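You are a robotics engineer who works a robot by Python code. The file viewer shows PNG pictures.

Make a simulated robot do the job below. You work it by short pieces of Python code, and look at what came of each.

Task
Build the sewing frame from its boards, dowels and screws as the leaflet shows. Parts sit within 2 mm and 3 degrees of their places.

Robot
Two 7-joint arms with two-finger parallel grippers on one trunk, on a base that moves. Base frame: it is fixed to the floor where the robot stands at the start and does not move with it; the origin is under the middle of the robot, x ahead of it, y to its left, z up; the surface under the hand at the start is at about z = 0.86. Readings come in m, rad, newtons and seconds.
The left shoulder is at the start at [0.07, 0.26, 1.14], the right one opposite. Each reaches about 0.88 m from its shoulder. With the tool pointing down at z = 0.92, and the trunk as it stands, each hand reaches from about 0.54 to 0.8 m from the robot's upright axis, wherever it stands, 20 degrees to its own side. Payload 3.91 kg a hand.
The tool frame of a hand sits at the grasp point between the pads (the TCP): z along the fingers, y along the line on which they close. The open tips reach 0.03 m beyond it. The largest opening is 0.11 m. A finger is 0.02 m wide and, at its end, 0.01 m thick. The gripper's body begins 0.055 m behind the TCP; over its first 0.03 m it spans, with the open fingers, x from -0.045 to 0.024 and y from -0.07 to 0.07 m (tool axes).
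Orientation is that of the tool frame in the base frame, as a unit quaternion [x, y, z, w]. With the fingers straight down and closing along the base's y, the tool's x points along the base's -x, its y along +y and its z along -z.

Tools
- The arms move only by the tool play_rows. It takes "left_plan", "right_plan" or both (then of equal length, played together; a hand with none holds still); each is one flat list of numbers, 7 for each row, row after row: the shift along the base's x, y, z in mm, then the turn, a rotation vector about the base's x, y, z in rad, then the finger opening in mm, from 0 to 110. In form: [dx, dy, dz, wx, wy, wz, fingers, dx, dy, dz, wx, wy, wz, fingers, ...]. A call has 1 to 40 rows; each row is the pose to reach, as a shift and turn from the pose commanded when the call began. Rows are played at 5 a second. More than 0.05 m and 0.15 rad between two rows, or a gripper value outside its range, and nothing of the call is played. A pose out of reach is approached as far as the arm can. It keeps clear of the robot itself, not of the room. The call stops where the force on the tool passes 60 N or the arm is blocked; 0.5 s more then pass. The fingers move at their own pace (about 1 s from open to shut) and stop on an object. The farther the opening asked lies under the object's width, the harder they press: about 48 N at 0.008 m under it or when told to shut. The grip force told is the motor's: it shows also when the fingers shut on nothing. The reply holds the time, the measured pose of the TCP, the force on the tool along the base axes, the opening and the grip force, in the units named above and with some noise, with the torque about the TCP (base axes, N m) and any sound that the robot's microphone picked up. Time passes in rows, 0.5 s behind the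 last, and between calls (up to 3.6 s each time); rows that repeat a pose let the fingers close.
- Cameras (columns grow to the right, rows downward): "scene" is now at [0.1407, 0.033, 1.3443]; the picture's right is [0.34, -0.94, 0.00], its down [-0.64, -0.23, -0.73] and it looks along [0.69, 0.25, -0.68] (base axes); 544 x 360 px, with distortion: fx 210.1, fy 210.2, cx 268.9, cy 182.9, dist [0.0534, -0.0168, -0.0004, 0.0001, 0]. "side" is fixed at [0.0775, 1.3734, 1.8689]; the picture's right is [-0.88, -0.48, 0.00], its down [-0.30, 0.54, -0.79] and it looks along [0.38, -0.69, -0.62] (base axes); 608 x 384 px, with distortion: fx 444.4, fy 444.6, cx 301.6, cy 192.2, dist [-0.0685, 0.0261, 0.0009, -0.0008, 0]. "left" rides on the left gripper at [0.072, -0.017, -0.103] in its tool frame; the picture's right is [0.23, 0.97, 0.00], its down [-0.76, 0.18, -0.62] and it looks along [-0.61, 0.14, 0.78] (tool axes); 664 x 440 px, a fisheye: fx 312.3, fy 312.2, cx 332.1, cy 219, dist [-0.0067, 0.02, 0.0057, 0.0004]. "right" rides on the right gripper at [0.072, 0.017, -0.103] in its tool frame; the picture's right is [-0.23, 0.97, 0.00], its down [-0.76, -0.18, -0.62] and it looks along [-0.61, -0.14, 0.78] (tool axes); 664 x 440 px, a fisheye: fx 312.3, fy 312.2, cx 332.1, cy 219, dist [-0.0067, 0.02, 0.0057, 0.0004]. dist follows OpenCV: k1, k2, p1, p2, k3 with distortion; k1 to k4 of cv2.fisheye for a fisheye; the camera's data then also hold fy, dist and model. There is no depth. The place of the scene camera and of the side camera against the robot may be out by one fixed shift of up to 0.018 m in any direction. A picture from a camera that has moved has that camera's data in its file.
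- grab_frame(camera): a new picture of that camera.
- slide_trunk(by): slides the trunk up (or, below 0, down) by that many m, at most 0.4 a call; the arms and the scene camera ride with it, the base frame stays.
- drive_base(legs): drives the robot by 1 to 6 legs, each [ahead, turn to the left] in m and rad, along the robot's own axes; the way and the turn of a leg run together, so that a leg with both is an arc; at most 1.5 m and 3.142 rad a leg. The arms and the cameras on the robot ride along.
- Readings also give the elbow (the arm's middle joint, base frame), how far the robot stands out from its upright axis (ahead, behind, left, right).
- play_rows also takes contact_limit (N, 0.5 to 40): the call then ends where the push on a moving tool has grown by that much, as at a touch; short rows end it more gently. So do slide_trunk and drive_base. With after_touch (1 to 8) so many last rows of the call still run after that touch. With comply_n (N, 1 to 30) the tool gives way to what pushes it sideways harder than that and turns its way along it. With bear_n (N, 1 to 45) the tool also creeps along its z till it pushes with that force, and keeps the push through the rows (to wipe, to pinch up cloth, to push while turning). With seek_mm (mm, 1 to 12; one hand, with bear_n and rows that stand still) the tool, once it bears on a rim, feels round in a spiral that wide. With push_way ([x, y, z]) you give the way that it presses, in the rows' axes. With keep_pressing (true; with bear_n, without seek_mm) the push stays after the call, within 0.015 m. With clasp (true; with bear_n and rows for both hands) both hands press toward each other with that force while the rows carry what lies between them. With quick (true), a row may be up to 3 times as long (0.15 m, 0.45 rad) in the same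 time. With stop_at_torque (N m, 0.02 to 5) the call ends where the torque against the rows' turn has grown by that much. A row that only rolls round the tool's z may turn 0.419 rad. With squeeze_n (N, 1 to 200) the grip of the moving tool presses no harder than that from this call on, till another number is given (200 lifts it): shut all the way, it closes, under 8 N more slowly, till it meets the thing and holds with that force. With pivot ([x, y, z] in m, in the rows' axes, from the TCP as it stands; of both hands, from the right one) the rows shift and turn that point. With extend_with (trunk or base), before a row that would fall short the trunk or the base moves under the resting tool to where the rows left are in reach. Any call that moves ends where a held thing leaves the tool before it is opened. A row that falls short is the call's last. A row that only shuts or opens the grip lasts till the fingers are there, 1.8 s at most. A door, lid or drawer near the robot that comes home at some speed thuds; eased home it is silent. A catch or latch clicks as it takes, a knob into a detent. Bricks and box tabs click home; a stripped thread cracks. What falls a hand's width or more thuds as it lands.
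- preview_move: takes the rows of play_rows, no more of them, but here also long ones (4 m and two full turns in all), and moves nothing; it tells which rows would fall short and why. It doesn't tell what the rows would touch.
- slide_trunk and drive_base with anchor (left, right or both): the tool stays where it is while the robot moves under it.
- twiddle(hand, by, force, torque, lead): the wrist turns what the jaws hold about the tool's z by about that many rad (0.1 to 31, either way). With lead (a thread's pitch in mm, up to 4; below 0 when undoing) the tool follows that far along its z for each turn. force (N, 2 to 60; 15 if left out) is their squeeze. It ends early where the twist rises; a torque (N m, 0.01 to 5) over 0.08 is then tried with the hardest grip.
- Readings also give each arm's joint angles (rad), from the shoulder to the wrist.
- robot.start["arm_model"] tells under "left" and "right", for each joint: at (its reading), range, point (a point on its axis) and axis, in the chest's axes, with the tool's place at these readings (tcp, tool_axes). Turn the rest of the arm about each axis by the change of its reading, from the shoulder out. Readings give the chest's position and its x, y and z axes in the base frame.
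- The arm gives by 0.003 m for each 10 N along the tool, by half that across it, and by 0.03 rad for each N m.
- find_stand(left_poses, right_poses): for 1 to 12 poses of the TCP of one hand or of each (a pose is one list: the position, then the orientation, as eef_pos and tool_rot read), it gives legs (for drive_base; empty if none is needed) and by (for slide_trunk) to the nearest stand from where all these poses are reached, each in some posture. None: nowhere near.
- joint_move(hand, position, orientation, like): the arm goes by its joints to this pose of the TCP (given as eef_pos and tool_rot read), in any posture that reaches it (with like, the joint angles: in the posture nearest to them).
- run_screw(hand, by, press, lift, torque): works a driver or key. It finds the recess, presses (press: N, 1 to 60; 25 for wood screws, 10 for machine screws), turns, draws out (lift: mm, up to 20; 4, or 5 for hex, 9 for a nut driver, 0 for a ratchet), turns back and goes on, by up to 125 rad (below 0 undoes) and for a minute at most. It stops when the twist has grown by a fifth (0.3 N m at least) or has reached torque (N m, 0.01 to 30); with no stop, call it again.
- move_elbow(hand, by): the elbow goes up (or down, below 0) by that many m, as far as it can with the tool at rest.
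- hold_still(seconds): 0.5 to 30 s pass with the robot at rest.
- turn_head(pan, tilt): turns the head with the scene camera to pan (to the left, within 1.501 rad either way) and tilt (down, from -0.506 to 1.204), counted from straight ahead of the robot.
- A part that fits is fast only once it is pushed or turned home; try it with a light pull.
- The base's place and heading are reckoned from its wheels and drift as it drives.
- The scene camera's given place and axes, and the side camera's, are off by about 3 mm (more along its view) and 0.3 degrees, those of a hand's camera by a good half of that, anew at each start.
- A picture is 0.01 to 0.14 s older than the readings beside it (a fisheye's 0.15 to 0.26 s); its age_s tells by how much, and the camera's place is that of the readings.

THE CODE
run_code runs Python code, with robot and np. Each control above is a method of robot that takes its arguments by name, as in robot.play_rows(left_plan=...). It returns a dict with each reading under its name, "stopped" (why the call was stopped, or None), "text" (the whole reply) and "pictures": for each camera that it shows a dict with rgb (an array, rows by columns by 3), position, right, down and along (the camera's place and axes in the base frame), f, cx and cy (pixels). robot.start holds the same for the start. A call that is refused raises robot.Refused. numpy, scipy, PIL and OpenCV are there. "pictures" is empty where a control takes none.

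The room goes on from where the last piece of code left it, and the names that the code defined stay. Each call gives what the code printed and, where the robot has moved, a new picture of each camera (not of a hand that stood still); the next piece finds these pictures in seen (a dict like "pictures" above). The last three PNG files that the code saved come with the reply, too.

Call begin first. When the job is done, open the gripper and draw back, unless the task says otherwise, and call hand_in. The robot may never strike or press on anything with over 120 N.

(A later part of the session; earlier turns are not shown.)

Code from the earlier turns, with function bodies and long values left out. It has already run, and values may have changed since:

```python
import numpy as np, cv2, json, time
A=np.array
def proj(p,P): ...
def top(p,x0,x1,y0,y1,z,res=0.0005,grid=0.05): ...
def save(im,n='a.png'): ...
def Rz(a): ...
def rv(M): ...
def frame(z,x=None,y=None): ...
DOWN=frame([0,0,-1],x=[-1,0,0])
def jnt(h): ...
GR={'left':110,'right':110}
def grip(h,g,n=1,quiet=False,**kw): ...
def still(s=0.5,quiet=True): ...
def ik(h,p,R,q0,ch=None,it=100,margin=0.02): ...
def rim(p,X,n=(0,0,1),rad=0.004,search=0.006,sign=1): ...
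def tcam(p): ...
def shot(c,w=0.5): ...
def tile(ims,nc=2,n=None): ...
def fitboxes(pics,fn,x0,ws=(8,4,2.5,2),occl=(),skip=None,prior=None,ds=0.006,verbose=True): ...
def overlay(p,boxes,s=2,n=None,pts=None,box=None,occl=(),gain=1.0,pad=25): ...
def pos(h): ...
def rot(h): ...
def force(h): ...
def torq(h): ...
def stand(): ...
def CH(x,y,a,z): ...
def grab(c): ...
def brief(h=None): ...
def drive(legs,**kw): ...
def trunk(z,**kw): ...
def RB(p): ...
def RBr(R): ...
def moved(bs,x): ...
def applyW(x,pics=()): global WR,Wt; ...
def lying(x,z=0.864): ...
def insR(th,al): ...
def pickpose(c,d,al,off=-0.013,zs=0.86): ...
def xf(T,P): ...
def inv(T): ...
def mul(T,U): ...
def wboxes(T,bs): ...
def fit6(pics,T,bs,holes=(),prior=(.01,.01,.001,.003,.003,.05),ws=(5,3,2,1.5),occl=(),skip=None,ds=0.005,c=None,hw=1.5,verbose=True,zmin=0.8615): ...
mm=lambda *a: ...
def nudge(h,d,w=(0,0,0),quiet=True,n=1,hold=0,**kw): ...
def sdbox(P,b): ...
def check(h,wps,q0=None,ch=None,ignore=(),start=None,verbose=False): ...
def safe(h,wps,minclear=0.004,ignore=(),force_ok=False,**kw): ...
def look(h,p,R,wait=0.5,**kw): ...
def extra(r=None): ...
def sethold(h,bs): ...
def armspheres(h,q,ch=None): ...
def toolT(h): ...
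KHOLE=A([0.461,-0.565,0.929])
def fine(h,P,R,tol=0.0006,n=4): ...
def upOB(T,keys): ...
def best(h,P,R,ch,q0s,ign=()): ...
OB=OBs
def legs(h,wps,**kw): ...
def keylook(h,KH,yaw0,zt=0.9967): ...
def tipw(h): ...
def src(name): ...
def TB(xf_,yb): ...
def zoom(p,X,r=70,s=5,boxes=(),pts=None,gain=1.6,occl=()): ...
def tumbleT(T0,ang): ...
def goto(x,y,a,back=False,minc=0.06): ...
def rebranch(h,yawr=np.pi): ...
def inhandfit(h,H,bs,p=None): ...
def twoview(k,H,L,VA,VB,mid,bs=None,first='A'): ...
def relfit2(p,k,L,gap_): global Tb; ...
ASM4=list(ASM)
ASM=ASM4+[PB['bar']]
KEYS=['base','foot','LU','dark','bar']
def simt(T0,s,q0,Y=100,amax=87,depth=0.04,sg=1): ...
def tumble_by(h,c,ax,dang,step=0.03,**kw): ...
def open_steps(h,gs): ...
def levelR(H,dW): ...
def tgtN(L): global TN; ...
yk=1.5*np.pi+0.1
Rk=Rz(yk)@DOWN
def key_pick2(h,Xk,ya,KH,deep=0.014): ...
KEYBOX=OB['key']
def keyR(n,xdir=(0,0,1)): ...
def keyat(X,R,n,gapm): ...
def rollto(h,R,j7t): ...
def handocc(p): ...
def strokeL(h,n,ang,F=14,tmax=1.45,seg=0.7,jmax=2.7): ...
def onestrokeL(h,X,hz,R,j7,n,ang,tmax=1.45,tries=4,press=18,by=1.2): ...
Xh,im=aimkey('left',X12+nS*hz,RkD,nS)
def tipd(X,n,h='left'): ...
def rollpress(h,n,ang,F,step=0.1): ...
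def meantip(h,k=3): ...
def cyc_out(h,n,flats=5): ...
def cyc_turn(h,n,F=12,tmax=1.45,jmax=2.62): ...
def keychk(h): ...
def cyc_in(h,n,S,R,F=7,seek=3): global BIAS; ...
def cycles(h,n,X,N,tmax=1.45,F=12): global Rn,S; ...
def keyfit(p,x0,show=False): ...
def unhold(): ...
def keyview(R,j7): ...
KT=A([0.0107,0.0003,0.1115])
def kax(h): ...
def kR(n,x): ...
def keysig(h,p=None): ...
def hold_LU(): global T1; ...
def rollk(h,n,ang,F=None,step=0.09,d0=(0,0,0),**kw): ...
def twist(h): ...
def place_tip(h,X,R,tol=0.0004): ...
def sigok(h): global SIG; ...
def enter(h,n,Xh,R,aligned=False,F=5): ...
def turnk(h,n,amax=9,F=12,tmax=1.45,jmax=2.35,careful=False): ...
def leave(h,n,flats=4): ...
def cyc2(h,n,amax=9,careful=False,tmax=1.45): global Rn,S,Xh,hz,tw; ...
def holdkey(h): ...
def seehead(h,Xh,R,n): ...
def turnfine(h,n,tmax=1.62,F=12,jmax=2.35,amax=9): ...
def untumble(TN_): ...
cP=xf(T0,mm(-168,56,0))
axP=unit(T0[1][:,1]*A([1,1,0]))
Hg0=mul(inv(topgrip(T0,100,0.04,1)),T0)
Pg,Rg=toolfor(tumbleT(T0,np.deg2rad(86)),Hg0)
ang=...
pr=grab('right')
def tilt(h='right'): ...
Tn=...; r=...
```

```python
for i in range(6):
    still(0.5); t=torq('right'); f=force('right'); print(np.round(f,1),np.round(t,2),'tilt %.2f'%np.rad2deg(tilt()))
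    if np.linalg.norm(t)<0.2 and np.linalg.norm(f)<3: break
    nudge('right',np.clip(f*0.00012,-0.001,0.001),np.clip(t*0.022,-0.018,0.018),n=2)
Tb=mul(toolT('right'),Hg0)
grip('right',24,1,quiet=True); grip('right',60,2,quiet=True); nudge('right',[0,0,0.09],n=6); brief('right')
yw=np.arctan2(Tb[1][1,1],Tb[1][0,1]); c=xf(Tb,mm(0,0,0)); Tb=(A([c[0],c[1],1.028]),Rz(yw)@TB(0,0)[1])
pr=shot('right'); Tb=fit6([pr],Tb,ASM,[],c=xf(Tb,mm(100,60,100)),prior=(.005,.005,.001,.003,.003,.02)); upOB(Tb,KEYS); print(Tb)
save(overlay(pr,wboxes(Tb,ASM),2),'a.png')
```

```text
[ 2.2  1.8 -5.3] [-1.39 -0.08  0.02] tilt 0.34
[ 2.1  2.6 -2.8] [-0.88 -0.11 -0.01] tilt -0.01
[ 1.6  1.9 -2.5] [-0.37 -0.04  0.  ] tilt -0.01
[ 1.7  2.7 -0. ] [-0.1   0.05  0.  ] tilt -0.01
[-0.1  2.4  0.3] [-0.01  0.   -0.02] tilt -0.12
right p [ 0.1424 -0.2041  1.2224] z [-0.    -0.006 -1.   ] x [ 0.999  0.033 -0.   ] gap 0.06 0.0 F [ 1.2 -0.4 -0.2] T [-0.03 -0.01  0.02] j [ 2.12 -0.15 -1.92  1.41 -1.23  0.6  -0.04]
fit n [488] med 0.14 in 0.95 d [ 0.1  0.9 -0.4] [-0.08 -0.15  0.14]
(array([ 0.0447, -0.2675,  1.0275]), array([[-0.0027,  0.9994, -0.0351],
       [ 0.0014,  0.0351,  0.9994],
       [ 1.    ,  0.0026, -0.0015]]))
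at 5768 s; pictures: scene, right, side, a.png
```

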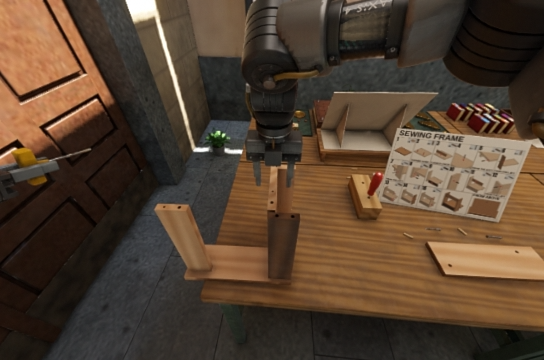

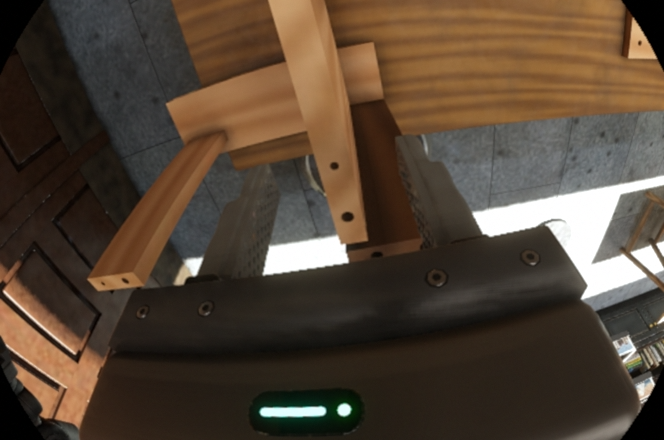

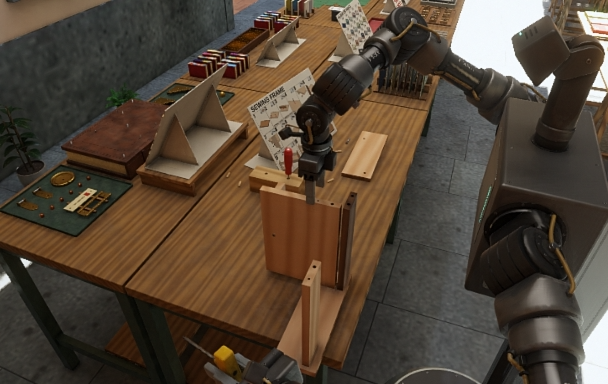

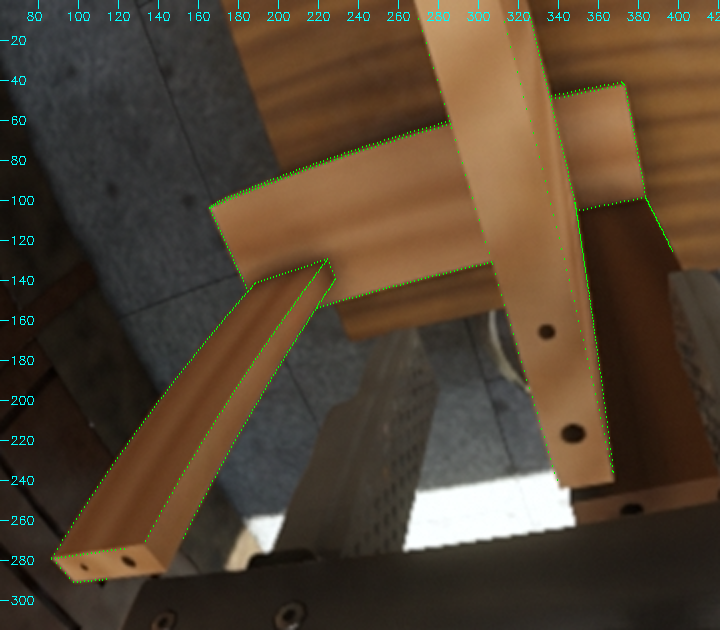

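```python
nudge('right',[0,0,0.02],n=1); trunk(1.42)
Rl=frame([0,0,-1],x=Tb[1][:,1])
TOPH={'ap1':(16.4,14.7,0.004),'ap2':(16.4,48.5,0.004),'base':(53.7,61,0.004),'bscr':(89.7,61,0.0025),'bar':(28.8,267.9,0.004),'barscr':(28.8,301.8,0.0025)}
def holes_seen(p,T,keys=None):
    out={}
    for k,(Y,Z,r_) in TOPH.items():
        if keys and k not in keys: continue
        X=xf(T,mm(150,Y,Z)); uv=proj(p,X)
        if not(10<uv[0]<654 and 8<uv[1]<430): continue
        try: uv,Xr,dia,rms=rim(p,X,T[1][:,0],rad=r_,search=0.004)
        except Exception: continue
        L=xf(inv(T),Xr)*1000; out[k]=(L,dia,rms); print(' ',k,np.round(L[1:],1),'dia %.1f rms %.2f'%(dia*1000,rms),np.round(uv))
    return out
views=[]
for P in (A([0.04,-0.14,1.30]),A([0.03,-0.22,1.26])):
    GR['right']=0; pr=look('right',P,Rl); T1=fit6([pr],Tb,ASM,[],c=xf(Tb,mm(150,60,100)),prior=(.005,.005,.001,.003,.003,.02)); views.append((pr,T1,holes_seen(pr,T1)))
tile([overlay(p,wboxes(T,ASM),2,box=(80,0,480,240)) for p,T,_ in views],2,'a.png')
```

```text
stand [-0.364  -0.2453 -0.0032  1.4211] None
fit n [557] med 0.16 in 0.90 d [ 1.4 -0.2 -0.2] [-0.    0.09  0.13]
  ap1 [17.1 14.7] dia 8.1 rms 0.08 [477.  62.]
  ap2 [17.  48.4] dia 8.3 rms 0.10 [435.  67.]
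  base [54.4 61.2] dia 7.3 rms 0.06 [411.  19.]
  bar [ 29.  266.6] dia 7.3 rms 0.08 [163. 119.]
  barscr [ 28.9 300.7] dia 4.3 rms 0.07 [134. 131.]
fit n [508] med 0.16 in 0.92 d [ 0.4 -1.2  0.4] [-0.06  0.11  0.09]
  ap1 [16.8 14.4] dia 8.3 rms 0.12 [379.  70.]
  ap2 [16.8 48.4] dia 8.5 rms 0.13 [322.  82.]
  base [54.1 61.1] dia 7.5 rms 0.04 [284.  28.]
  bar [ 28.9 266.4] dia 7.3 rms 0.08 [ 68. 159.]
  barscr [ 28.8 300.6] dia 4.1 rms 0.10 [ 49. 169.]
at 5775 s; pictures: scene, right, left, side, a.png
```

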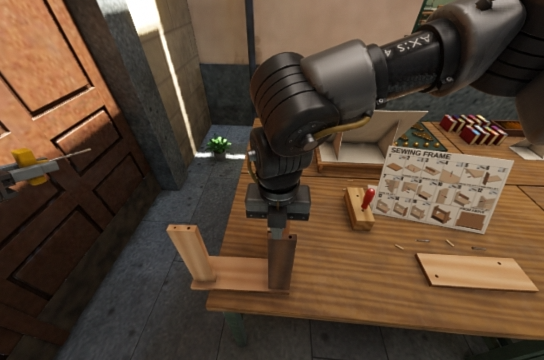

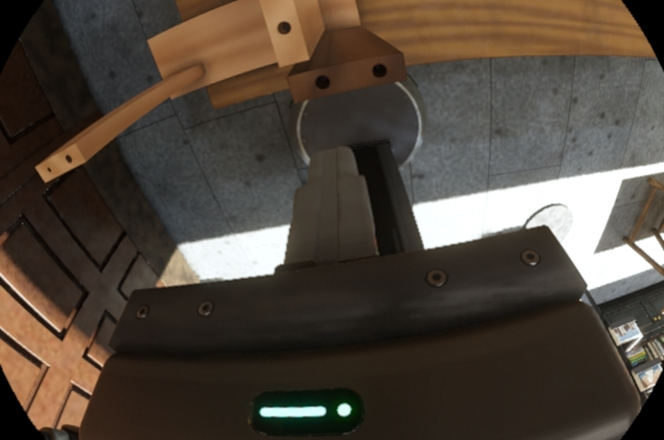

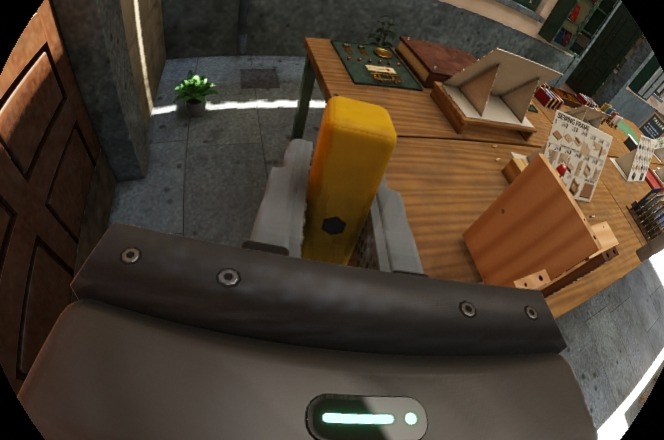

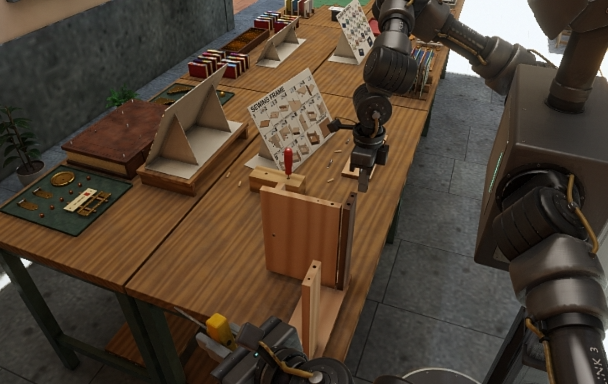

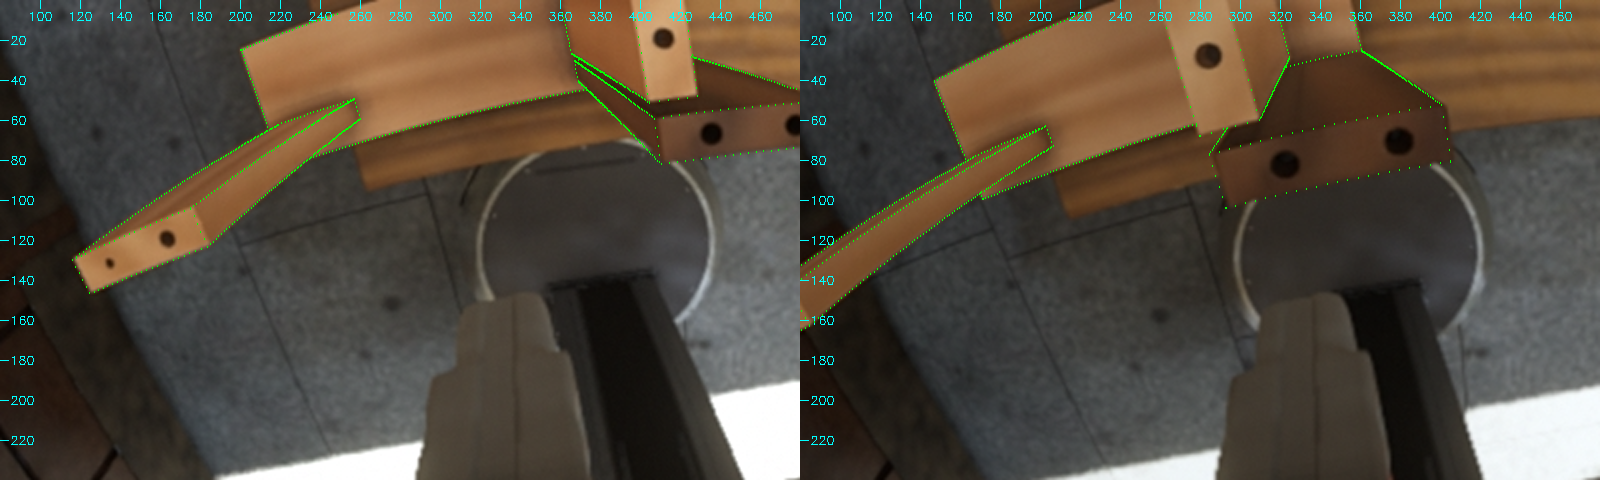

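```python
TOPH.update({'ap1':(17,14.6,0.004),'ap2':(16.9,48.4,0.004),'base':(54.2,61.1,0.0037),'bar':(28.9,266.5,0.0037),'barscr':(28.8,300.6,0.0022),'bscr':(90,61.1,0.0022)})
Tb=views[0][1]; upOB(Tb,KEYS)
GR['right']=60
safe('right',[(A([0.05,-0.35,1.31]),Rl),(RB([0.45,-0.33,1.32]),RBr(Rz(np.pi)@DOWN))])
w=[(RB([0.5,0.38,1.33]),RBr(insR(-0.1,0.15)))]
print(check('left',w)); safe('left',w); print(sigok('left'))
goto(-0.25,-0.5,-0.85); print(sigok('left'))
ps=shot('scene'); pl=grab('left'); pr=grab('right')
save(overlay(pr,wboxes(Tb,ASM)+OB['RU']+OB['block'],2,box=(0,0,400,440)),'a.png')
```

```text
right p [ 0.0849 -0.577   1.3216] z [-0.004  0.012 -1.   ] x [ 1.    -0.001 -0.004] gap 0.0603 0.1 F [ 0.1 -0.2 -0.4] T [-0.02  0.02  0.  ] j [ 2.37  0.78 -2.16  2.07 -1.31  0.49 -0.38]
{'clear': 0.124, 'part': 'body', 'what': 'bar', 'err': 0.0, 'elbow': 1.36, 'q': array([ 2.01,  1.49, -2.42,  2.5 ,  0.41, -0.85, -1.86]), 'tight': [(4, 0.02)]}
left p [0.1357 0.1352 1.3285] z [ 0.983 -0.104 -0.152] x [ 0.151 -0.017  0.988] gap 0.0211 42.9 F [-0.4 -0.1 -0.8] T [ 0.02  0.04 -0.04] j [ 1.78  1.51 -2.16  2.49  0.35 -0.85 -1.84]
True
[[0.0, -1.15], [0.28, 0.0], [0.0, 0.3]] ((0.107, 'forearm', 'bar', array([-0.36, -0.25, -0.39,  1.42])), (0.313, 'body', 'dark', array([-0.36, -0.25, -0.  ,  1.42])))
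stand [-0.2593 -0.5041 -0.8783  1.4224] None
True
at 5787 s; pictures: scene, right, left, side, a.png
```

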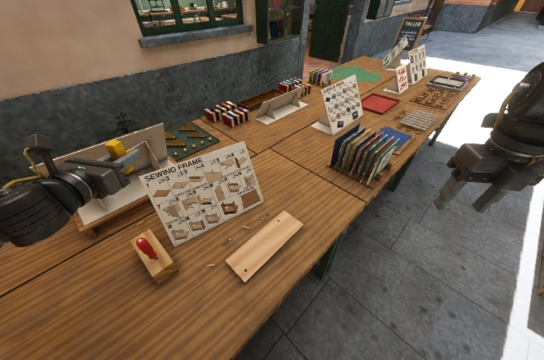

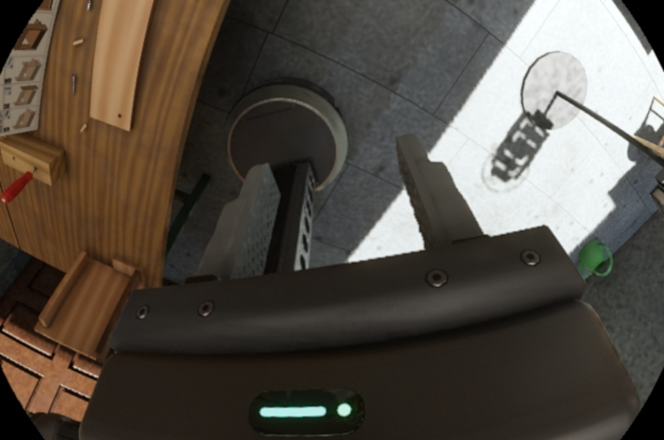

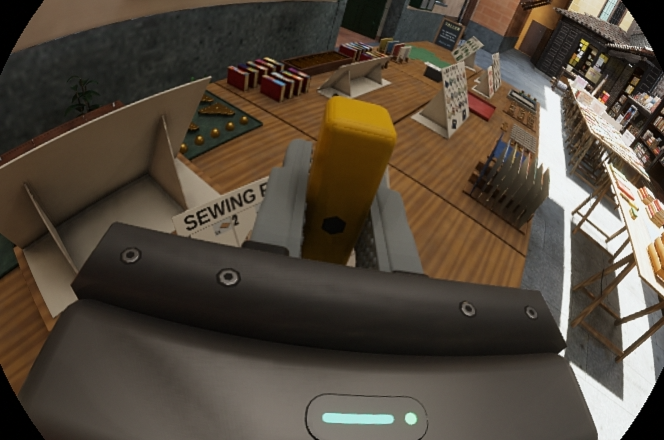

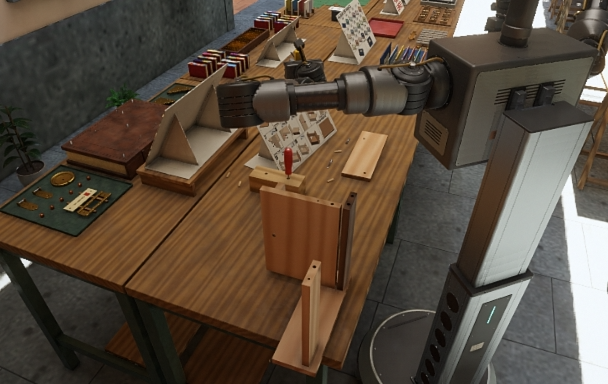

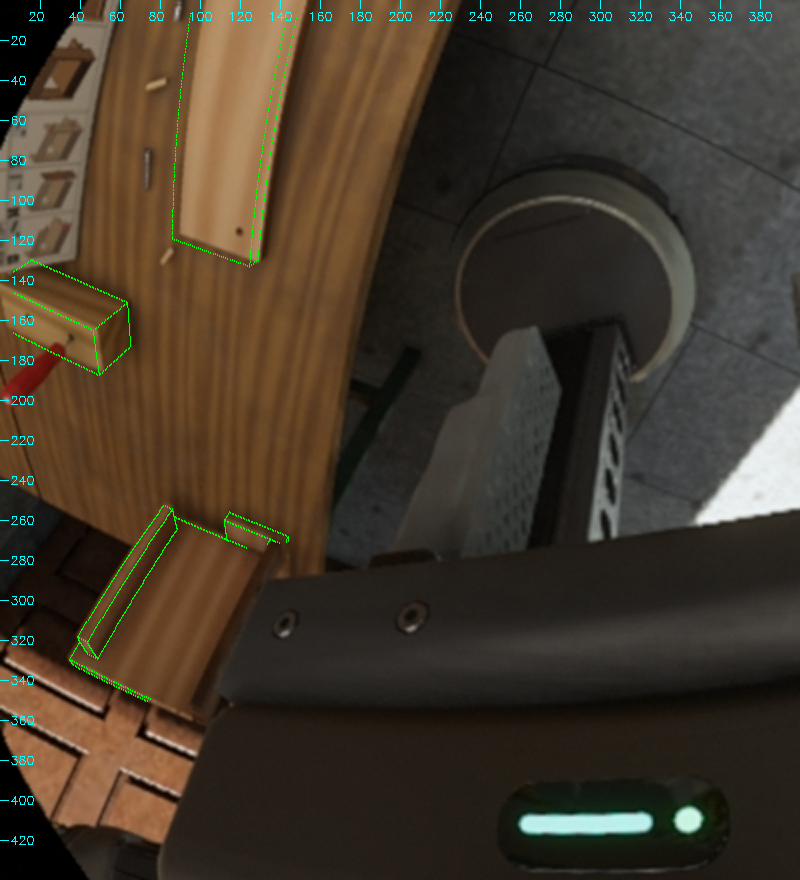

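```python
x=fitboxes([pr],lambda x:moved(wboxes(Tb,ASM4)+OB['RU'],x),[0,0,0],ws=(7,5,3,2),prior=[.02,.02,.03]); print(x); applyW(x,[pr,pl,ps]); print(stand())
w=[(RB([0.52,0.33,1.32]),RBr(insR(-0.1,0.8))),(RB([0.5,0.3,1.30]),RBr(Rz(np.pi)@DOWN)),(A([0.33,-0.56,1.25]),Rz(0.8)@RBr(Rz(np.pi)@DOWN)),(A([0.40,-0.52,1.22]),Rk)]
print(check('left',w)); legs('left',w); brief('left'); print(sigok('left'))
pl=shot('left'); save(overlay(pl,OB['block']+OB['RU'],2,pts=[KHOLE,A([0.372,-0.561,1.058])],box=(50,0,520,300)),'a.png')
```

```text
n [424] med 0.19 in 0.85
[ 0.0016 -0.0055 -0.0181]
[-0.2518 -0.5027 -0.8603  1.4224]
{'clear': 0.057, 'part': 'held', 'what': 'red', 'err': 0.0, 'elbow': 1.43, 'q': array([ 2.23,  1.12, -2.28,  1.91, -1.38,  0.22,  1.68]), 'tight': [(4, 0.02)]}
left p [ 0.4013 -0.5178  1.219 ] z [ 0.    -0.006 -1.   ] x [-0.092  0.996 -0.006] gap 0.0211 42.7 F [-0.6 -0.7 -0.9] T [-0.   -0.01  0.02] j [ 2.25  1.12 -2.3   1.91 -1.38  0.22  1.66]
True
at 5797 s; pictures: scene, left, side, a.png
```

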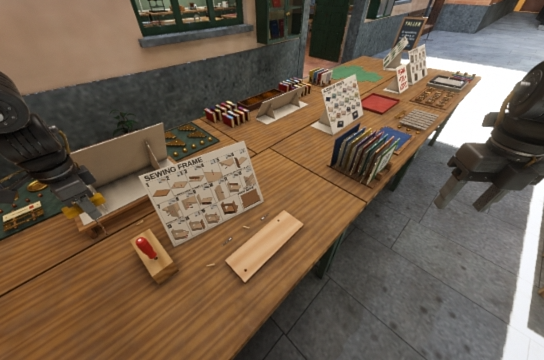

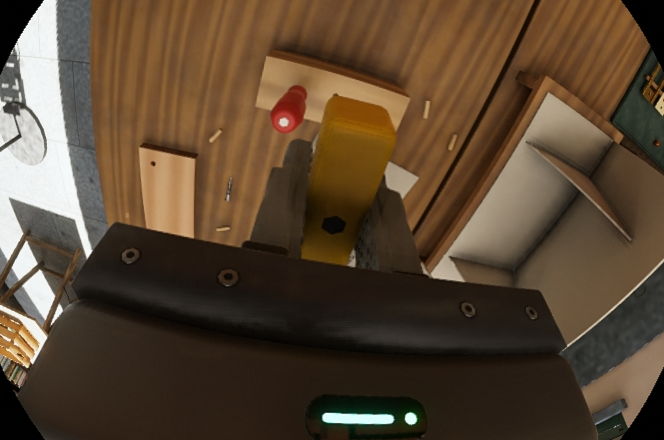

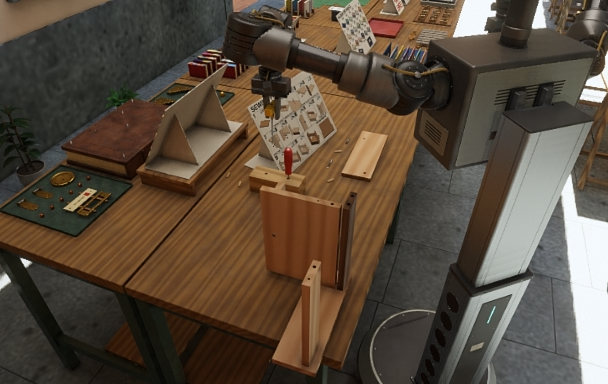

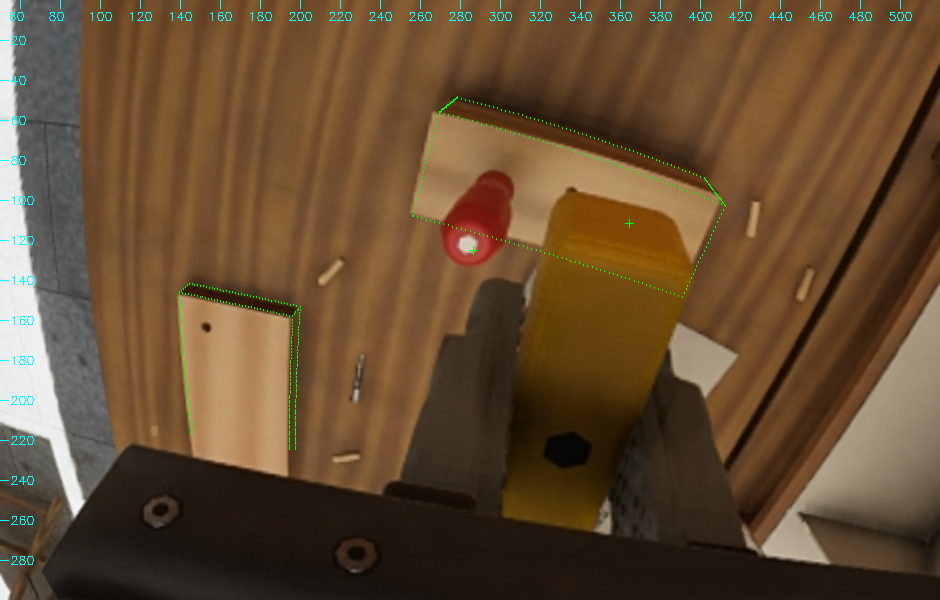

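```python
print('tip px',proj(tcam(pl),KT))
def key_back2(h,KH,xdir,ztip=0.8675):
    R=kR((0,0,1),xdir); P=KH-R@KT
    safe(h,[(P+A([0,0,0.09]),R),(P+A([0,0,0.03])-R[:,0]*0.025,R)],quiet=True,ignore=('red',))
    p=shot(h); uv,Xk,dia,rms=rim(p,KH,rad=0.0045,search=0.008); print('hole',np.round((Xk-KH)*1000,1),'dia %.1f rms %.2f'%(dia*1000,rms))
    im=zoom(p,Xk,r=30,s=8,pts=[Xk,xf((p['tp'],p['tR']),KT)])
    assert 0.0072<dia<0.0105 and rms<0.4
    place_tip(h,Xk+A([0,0,0.008]),R,tol=0.0006)
    r=nudge(h,[0,0,-0.03],n=10,contact_limit=3)
    if r['stopped']: brief(h); save(im,'a.png'); raise Exception('key met something')
    r=nudge(h,[0,0,ztip-tipw(h)[2]],n=14,contact_limit=2.5); print('key down: tip z',round(tipw(h)[2],4),bool(r['stopped']),np.round(force(h),1),np.round(pos(h),3))
    return im,Xk
im,Xkh=key_back2('left',KHOLE,Rk[:,0],ztip=0.870); save(im,'a.png')
```

```text
tip px [335.2477  96.1096]
hole [-0.2  2.2  0. ] dia 10.7 rms 0.13
Traceback (most recent call last):
  File "code410", line 13, in <module>
    im,Xkh=key_back2('left',KHOLE,Rk[:,0],ztip=0.870); save(im,'a.png')
           ~~~~~~~~~^^^^^^^^^^^^^^^^^^^^^^^^^^^^^^^^^
  File "code410", line 7, in key_back2
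    assert 0.0072<dia<0.0105 and rms<0.4
           ^^^^^^^^^^^^^^^^^^^^^^^^^^^^^
AssertionError
at 5800 s; pictures: scene, left, side
```

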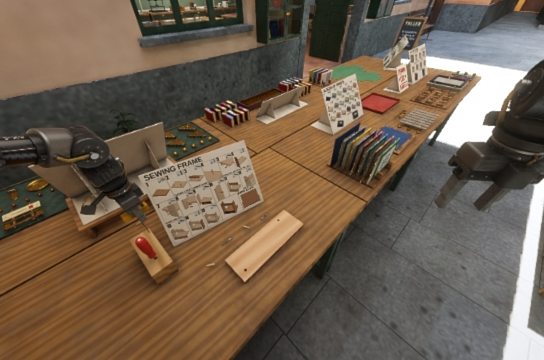

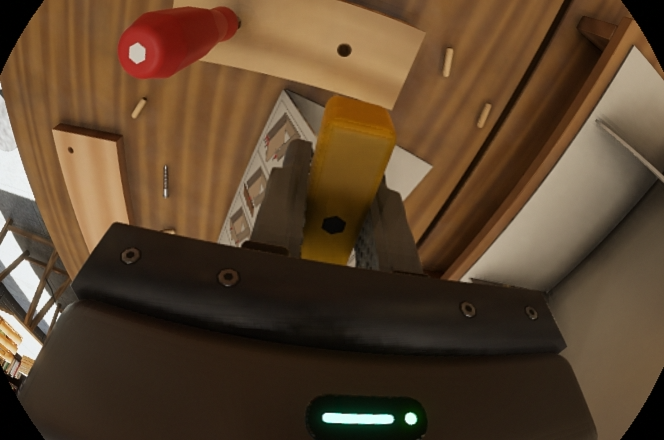

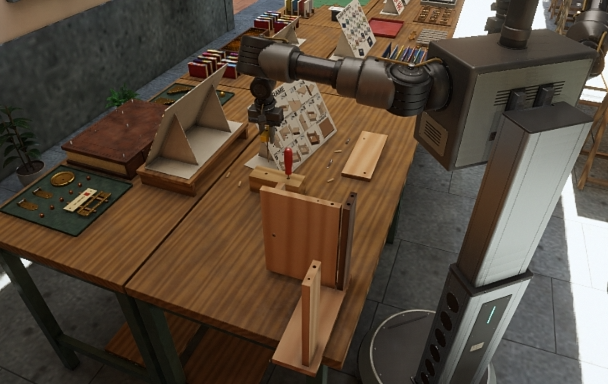

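```python
def key_back2(h,KH,xdir,ztip=0.8675):
    R=kR((0,0,1),xdir); P=KH-R@KT
    w=[(P+A([0,0,0.03])-R[:,0]*0.025,R)]
    if pos(h)[2]>P[2]+0.09: w=[(P+A([0,0,0.09]),R)]+w
    safe(h,w,quiet=True,ignore=('red',))
    p=shot(h); uv,Xk,dia,rms=rim(p,KH,rad=0.005,search=0.008); print('hole',np.round((Xk-KH)*1000,1),'dia %.1f rms %.2f'%(dia*1000,rms))
    im=zoom(p,Xk,r=30,s=8,pts=[Xk,xf((p['tp'],p['tR']),KT)])
    assert 0.0072<dia<0.012 and rms<0.4
    place_tip(h,Xk+A([0,0,0.008]),R,tol=0.0006)
    r=nudge(h,[0,0,-0.03],n=10,contact_limit=3)
    if r['stopped']: brief(h); save(im,'a.png'); raise Exception('key met something')
    r=nudge(h,[0,0,ztip-tipw(h)[2]],n=14,contact_limit=2.5); print('key down: tip z',round(tipw(h)[2],4),bool(r['stopped']),np.round(force(h),1),np.round(pos(h),3))
    return im,Xk
im,Xkh=key_back2('left',KHOLE,Rk[:,0],ztip=0.869)
assert tipw('left')[2]<0.875
grip('left',26,2,quiet=True); still(0.5); grip('left',36,1,quiet=True); sethold('left',None); nudge('left',[0,0,0.075],n=6); extra()
OB['key']=KEYBOX
p,Xk,ya,im=keylook('left',Xkh,yk); save(im,'a.png')
```

```text
hole [-0.7  2.7  0. ] dia 10.6 rms 0.13
key down: tip z 0.8706 False [ 0.9 -0.1 -1.1] [ 0.461 -0.566  0.982]
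n [54] med 0.66 in 0.51
key top [ 3.2 -2.6 67.7] dia 7.7 yaw 0.003
at 5820 s; pictures: scene, left, side, a.png
```

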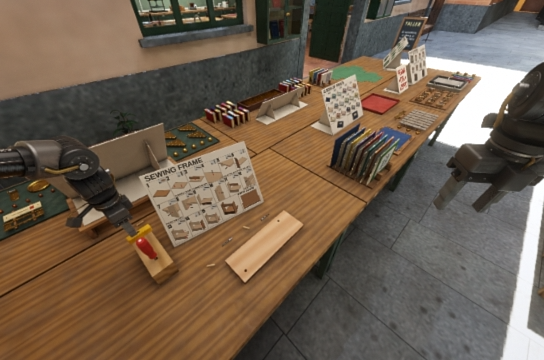

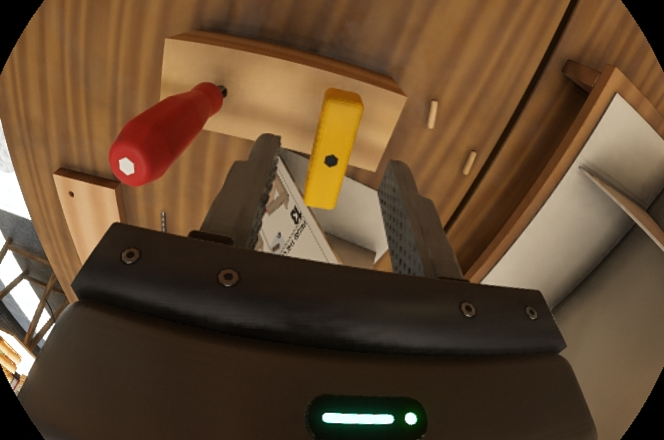

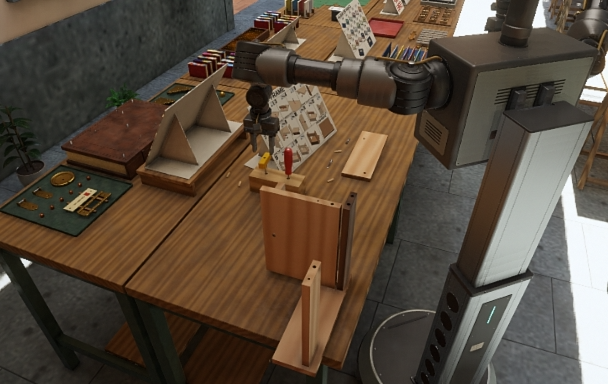

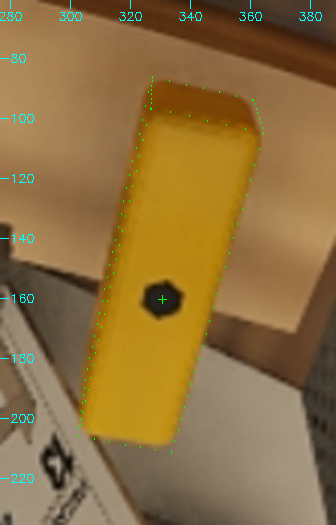

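```python
applyW([Xkh[0]-KHOLE[0],Xkh[1]-KHOLE[1],0],[p])
for n in ['pick_small','pick_ends','lay_small','pin_from_px','fitdowel','press_side','measure_dowel','settle','go','armspheres']: src(n)
save(top(p,0.53,0.67,-0.62,-0.50,0.864,res=0.0002,grid=0.01),'a.png')
al22=np.deg2rad(22)
for c,hd in (((0.565,-0.547),-1.355),((0.633,-0.581),-1.348)):
    for sgn in (0,np.pi):
        d=A([np.cos(hd+sgn),np.sin(hd+sgn),0]); P,R=pickpose(A(list(c)+[0.864]),d,al22,-0.014)
        for s in (stand(),(-0.22,-0.5,-0.95,1.33),(-0.22,-0.5,-0.95,1.25)):
            print(c,round(hd+sgn,2),np.round(s,2),best('left',P,R,CH(*s),[A(jnt('left')),A([1.4,0.5,-2,0.6,-1,0.3,-1.5])],('table',)))
```

```text
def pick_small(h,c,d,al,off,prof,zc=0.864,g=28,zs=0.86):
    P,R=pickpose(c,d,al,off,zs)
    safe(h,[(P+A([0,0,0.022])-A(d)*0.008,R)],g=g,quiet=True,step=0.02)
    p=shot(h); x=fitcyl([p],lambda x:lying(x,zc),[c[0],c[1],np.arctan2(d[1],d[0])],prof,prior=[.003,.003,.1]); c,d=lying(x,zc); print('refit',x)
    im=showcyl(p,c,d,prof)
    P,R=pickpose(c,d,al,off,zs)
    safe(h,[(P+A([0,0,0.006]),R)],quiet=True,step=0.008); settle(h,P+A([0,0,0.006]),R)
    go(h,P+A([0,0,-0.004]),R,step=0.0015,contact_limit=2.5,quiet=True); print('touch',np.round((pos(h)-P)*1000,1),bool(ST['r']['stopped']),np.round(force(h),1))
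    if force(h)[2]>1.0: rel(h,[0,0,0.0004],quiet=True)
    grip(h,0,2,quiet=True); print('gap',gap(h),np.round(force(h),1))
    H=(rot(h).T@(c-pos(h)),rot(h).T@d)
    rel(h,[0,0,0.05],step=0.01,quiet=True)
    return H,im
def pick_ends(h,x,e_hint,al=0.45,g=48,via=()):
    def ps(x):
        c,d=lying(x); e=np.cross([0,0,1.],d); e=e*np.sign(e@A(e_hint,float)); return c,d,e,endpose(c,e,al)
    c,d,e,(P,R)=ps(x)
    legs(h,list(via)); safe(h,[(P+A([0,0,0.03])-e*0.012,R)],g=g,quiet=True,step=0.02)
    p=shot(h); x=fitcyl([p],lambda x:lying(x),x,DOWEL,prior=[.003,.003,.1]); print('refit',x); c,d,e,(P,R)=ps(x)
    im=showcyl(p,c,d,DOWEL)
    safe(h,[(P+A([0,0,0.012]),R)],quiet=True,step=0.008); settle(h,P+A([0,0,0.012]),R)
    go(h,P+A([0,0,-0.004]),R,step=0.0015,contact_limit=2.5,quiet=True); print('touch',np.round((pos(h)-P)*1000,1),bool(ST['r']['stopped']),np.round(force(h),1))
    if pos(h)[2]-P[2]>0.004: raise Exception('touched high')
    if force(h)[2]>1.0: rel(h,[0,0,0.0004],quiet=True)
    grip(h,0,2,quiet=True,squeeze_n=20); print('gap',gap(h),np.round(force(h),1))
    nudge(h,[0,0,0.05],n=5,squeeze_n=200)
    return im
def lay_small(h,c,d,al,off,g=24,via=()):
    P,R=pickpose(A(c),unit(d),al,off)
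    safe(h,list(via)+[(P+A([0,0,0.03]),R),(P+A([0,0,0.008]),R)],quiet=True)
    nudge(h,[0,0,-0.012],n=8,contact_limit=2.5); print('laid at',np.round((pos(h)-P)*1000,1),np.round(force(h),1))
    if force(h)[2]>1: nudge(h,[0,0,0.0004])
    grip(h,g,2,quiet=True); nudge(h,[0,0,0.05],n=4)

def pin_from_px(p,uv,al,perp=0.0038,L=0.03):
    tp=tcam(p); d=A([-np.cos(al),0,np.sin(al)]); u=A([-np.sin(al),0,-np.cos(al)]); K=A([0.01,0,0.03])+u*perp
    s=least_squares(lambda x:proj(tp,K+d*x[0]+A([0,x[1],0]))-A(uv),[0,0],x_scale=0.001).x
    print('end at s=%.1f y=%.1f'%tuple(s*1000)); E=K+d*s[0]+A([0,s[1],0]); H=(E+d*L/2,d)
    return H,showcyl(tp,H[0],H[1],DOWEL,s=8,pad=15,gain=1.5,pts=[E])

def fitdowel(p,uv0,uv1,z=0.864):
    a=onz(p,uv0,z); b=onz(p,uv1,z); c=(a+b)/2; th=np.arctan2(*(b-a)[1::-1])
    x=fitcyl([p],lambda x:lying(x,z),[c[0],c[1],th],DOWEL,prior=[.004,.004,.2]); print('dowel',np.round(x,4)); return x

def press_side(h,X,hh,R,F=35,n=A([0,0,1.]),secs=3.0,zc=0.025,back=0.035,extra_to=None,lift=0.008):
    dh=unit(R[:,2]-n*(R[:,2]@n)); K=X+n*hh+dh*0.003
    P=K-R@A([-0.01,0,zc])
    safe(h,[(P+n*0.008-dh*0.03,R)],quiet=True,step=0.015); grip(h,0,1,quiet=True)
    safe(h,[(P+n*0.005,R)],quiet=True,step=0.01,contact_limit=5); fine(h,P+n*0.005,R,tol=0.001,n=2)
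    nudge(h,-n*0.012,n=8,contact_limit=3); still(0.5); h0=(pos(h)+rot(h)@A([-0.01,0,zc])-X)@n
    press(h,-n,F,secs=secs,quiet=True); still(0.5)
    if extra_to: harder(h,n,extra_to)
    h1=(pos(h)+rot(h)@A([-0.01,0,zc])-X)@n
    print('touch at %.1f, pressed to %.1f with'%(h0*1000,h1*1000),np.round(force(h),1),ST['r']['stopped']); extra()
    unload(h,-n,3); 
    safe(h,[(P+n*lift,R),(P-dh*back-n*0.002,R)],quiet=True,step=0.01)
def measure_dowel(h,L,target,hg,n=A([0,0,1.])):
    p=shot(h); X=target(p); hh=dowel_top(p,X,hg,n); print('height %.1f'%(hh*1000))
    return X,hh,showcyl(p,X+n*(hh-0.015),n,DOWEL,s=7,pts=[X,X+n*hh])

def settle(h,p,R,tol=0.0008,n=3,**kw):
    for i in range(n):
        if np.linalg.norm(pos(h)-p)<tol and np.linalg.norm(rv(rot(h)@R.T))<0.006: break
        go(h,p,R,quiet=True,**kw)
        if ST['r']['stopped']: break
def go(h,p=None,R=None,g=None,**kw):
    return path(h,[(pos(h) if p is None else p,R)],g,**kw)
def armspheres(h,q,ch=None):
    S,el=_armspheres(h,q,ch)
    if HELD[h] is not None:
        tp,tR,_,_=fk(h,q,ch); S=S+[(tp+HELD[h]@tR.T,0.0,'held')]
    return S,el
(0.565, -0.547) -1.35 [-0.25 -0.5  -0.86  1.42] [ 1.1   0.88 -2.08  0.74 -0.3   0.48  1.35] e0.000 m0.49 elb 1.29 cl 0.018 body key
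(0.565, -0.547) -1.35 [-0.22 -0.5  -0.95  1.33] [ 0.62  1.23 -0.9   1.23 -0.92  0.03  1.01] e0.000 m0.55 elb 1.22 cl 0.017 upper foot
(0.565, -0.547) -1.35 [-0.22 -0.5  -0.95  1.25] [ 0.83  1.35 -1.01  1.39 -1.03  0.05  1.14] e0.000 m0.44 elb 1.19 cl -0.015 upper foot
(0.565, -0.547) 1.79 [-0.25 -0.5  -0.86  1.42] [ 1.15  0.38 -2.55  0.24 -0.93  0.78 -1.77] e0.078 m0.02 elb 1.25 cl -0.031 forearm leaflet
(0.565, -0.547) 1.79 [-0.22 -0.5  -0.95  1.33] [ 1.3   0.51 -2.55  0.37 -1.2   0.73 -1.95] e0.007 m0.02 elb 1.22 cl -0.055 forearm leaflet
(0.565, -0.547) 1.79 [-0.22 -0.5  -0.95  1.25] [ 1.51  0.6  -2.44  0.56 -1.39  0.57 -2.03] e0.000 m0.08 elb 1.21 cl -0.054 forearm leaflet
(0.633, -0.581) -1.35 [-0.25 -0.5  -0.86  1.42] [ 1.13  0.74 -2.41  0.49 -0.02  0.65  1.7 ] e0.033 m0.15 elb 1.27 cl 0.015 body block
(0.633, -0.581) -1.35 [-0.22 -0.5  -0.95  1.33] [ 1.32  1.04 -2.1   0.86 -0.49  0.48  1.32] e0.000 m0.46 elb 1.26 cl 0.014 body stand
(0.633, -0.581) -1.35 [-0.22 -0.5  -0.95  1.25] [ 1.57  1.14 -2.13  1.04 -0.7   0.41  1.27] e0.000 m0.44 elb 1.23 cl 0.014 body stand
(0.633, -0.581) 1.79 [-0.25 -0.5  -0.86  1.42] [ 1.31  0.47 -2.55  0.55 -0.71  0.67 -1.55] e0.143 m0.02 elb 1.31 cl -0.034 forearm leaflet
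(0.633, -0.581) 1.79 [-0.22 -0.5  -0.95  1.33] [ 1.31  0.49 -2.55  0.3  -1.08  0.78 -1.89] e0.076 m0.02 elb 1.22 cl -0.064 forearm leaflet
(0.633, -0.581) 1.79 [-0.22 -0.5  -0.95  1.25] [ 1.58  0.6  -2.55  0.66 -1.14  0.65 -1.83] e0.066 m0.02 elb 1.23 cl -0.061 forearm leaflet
at 5820 s; pictures: a.png
```

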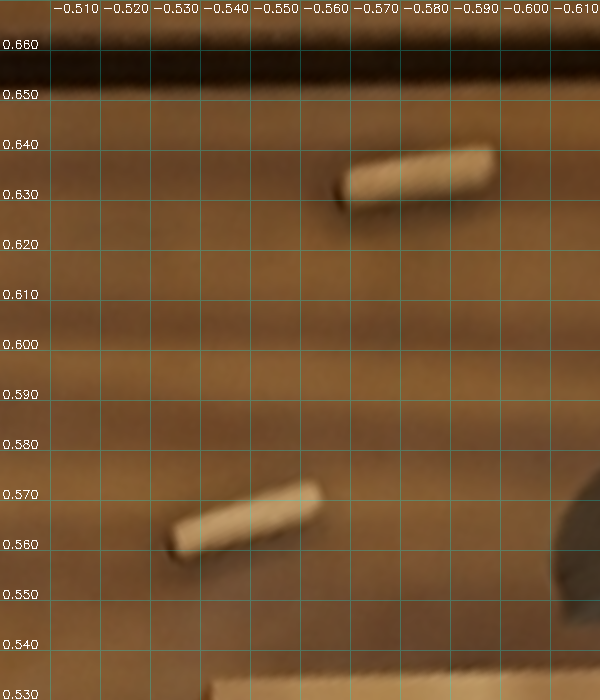

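```python
x3=A([0.566,-0.549,-1.26]); x4=A([0.6348,-0.5835,-1.357])
def clearall(h,q,ch,ignore=()):
    S,el=armspheres(h,q,ch); out={}
    for name,bs in OB.items():
        if name in ignore: continue
        for b in bs:
            for P,r,part in S:
                d=sdbox(P,b).min()-r-(0.02 if part in('upper','elbow','forearm') else 0)
                if d<out.get(name,(9,))[0]: out[name]=(round(float(d),3),part)
    return {k:v for k,v in sorted(out.items(),key=lambda kv:kv[1][0])[:4]}
print(OB['stand'],OB['leaflet'])
for s in [(-0.217,-0.54,-0.86,1.36),(-0.217,-0.54,-0.86,1.30),(-0.215,-0.6,-0.86,1.36),(-0.215,-0.6,-0.86,1.30),(-0.215,-0.66,-0.8,1.33)]:
    ch=CH(*s); print(s)
    for x in (x3,x4):
        c,d=lying(x); P,R=pickpose(c,d,al22,-0.014); q,e=ik('left',P,R,A([1.4,1.0,-2.1,0.9,-0.6,0.4,1.3]),ch,60)
        print('  ',np.round(q,2),'%.3f'%e,clearall('left',q,ch,('table',)))
```

```text
[(array([ 0.84, -0.73,  0.89]), array([[1., 0., 0.],
       [0., 1., 0.],
       [0., 0., 1.]]), array([0.16, 0.32, 0.03])), (array([ 0.865, -0.74 ,  0.96 ]), array([[1., 0., 0.],
       [0., 1., 0.],
       [0., 0., 1.]]), array([0.135, 0.31 , 0.04 ])), (array([ 0.89, -0.74,  1.1 ]), array([[1., 0., 0.],
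       [0., 1., 0.],
       [0., 0., 1.]]), array([0.11, 0.31, 0.1 ]))] [(array([ 0.4712, -0.8517,  0.9999]), array([[-0.1959,  0.5091, -0.8381],
       [-0.9806, -0.1017,  0.1675],
       [ 0.    ,  0.8547,  0.5192]]), array([0.22 , 0.165, 0.01 ])), (array([ 0.505, -0.85 ,  0.905]), array([[1., 0., 0.],
       [0., 1., 0.],
       [0., 0., 1.]]), array([0.105, 0.15 , 0.045])), (array([ 0.505, -0.86 ,  1.025]), array([[1., 0., 0.],
       [0., 1., 0.],
       [0., 0., 1.]]), array([0.055, 0.14 , 0.075])), (array([ 0.485 , -0.86  ,  0.8625]), array([[1., 0., 0.],
       [0., 1., 0.],
       [0., 0., 1.]]), array([0.135 , 0.22  , 0.0025]))]
(-0.217, -0.54, -0.86, 1.36)
   [ 1.26  1.16 -2.02  1.24 -0.45  0.19  1.37] 0.000 {'key': (0.013, 'body'), 'block': (0.016, 'body'), 'stand': (0.061, 'body'), 'leaflet': (0.067, 'body')}
   [ 1.23  0.9  -2.09  0.68 -0.45  0.57  1.27] 0.000 {'stand': (0.014, 'body'), 'block': (0.039, 'body'), 'leaflet': (0.061, 'body'), 'key': (0.075, 'body')}
(-0.217, -0.54, -0.86, 1.3)
   [ 1.44  1.25 -2.05  1.37 -0.6   0.16  1.37] 0.000 {'key': (0.013, 'body'), 'block': (0.016, 'body'), 'foot': (0.054, 'upper'), 'stand': (0.061, 'body')}
   [ 1.41  1.   -2.11  0.88 -0.59  0.49  1.24] 0.000 {'stand': (0.014, 'body'), 'block': (0.039, 'body'), 'leaflet': (0.061, 'body'), 'key': (0.075, 'body')}
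(-0.215, -0.6, -0.86, 1.36)
   [ 1.24  1.27 -2.05  1.26 -0.4   0.24  1.31] 0.000 {'key': (0.013, 'body'), 'block': (0.016, 'body'), 'stand': (0.061, 'body'), 'leaflet': (0.067, 'body')}
   [ 1.21  1.02 -2.09  0.76 -0.42  0.58  1.22] 0.000 {'stand': (0.014, 'body'), 'block': (0.039, 'body'), 'leaflet': (0.061, 'body'), 'key': (0.075, 'body')}
(-0.215, -0.6, -0.86, 1.3)
   [ 1.44  1.36 -2.07  1.39 -0.58  0.2   1.28] 0.000 {'key': (0.013, 'body'), 'block': (0.016, 'body'), 'stand': (0.061, 'body'), 'leaflet': (0.067, 'body')}
   [ 1.42  1.12 -2.13  0.94 -0.57  0.51  1.18] 0.000 {'stand': (0.014, 'body'), 'block': (0.039, 'body'), 'leaflet': (0.061, 'body'), 'key': (0.075, 'body')}
(-0.215, -0.66, -0.8, 1.33)
   [ 1.34  1.32 -2.09  1.28 -0.48  0.29  1.22] 0.000 {'key': (0.013, 'body'), 'block': (0.016, 'body'), 'stand': (0.061, 'body'), 'leaflet': (0.067, 'body')}
   [ 1.31  1.06 -2.14  0.8  -0.48  0.61  1.14] 0.000 {'stand': (0.014, 'body'), 'block': (0.039, 'body'), 'leaflet': (0.061, 'body'), 'key': (0.075, 'forearm')}
at 5820 s; pictures: none, as the robot has not moved
```

```python
safe('left',[(A([0.46,-0.5,1.16]),Rk),(A([0.43,-0.45,1.22]),Rk)],quiet=True)
drive([[0.055,0]]); trunk(1.35)
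c,d=lying(x3); P,R=pickpose(c,d,al22,-0.014); GR['left']=28
w=[(A([0.55,-0.48,1.12]),R),(A([0.585,-0.50,1.05]),R)]
print(check('left',w)); safe('left',w)
p=shot('left'); save(overlay(p,OB['block']+OB['stand']+OB['key'],2,box=(0,0,664,320),pts=[lying(x3)[0],lying(x4)[0]]),'a.png')
save(top(p,0.50,0.78,-0.66,-0.38,0.864,res=0.0004,grid=0.02),'b.png')
```

```text
stand [-0.2112 -0.5522 -0.8607  1.422 ] None
stand [-0.2176 -0.5459 -0.8605  1.3497] None
{'clear': 0.107, 'part': 'upper', 'what': 'base', 'err': 0.0, 'elbow': 1.372, 'q': array([ 2.09,  1.33, -2.51,  1.42, -0.78,  0.29,  1.33]), 'tight': [(3, 0.06), (5, 0.05)]}
left p [ 0.5854 -0.4988  1.0482] z [ 0.11  -0.358 -0.927] x [-0.285  0.882 -0.375] gap 0.0281 0.1 F [ 0.5  0.5 -0.4] T [-0.05 -0.02 -0.04] j [ 1.86  1.37 -2.17  1.4  -0.91  0.25  1.26]
at 5827 s; pictures: scene, right, left, side, a.png, b.png
```

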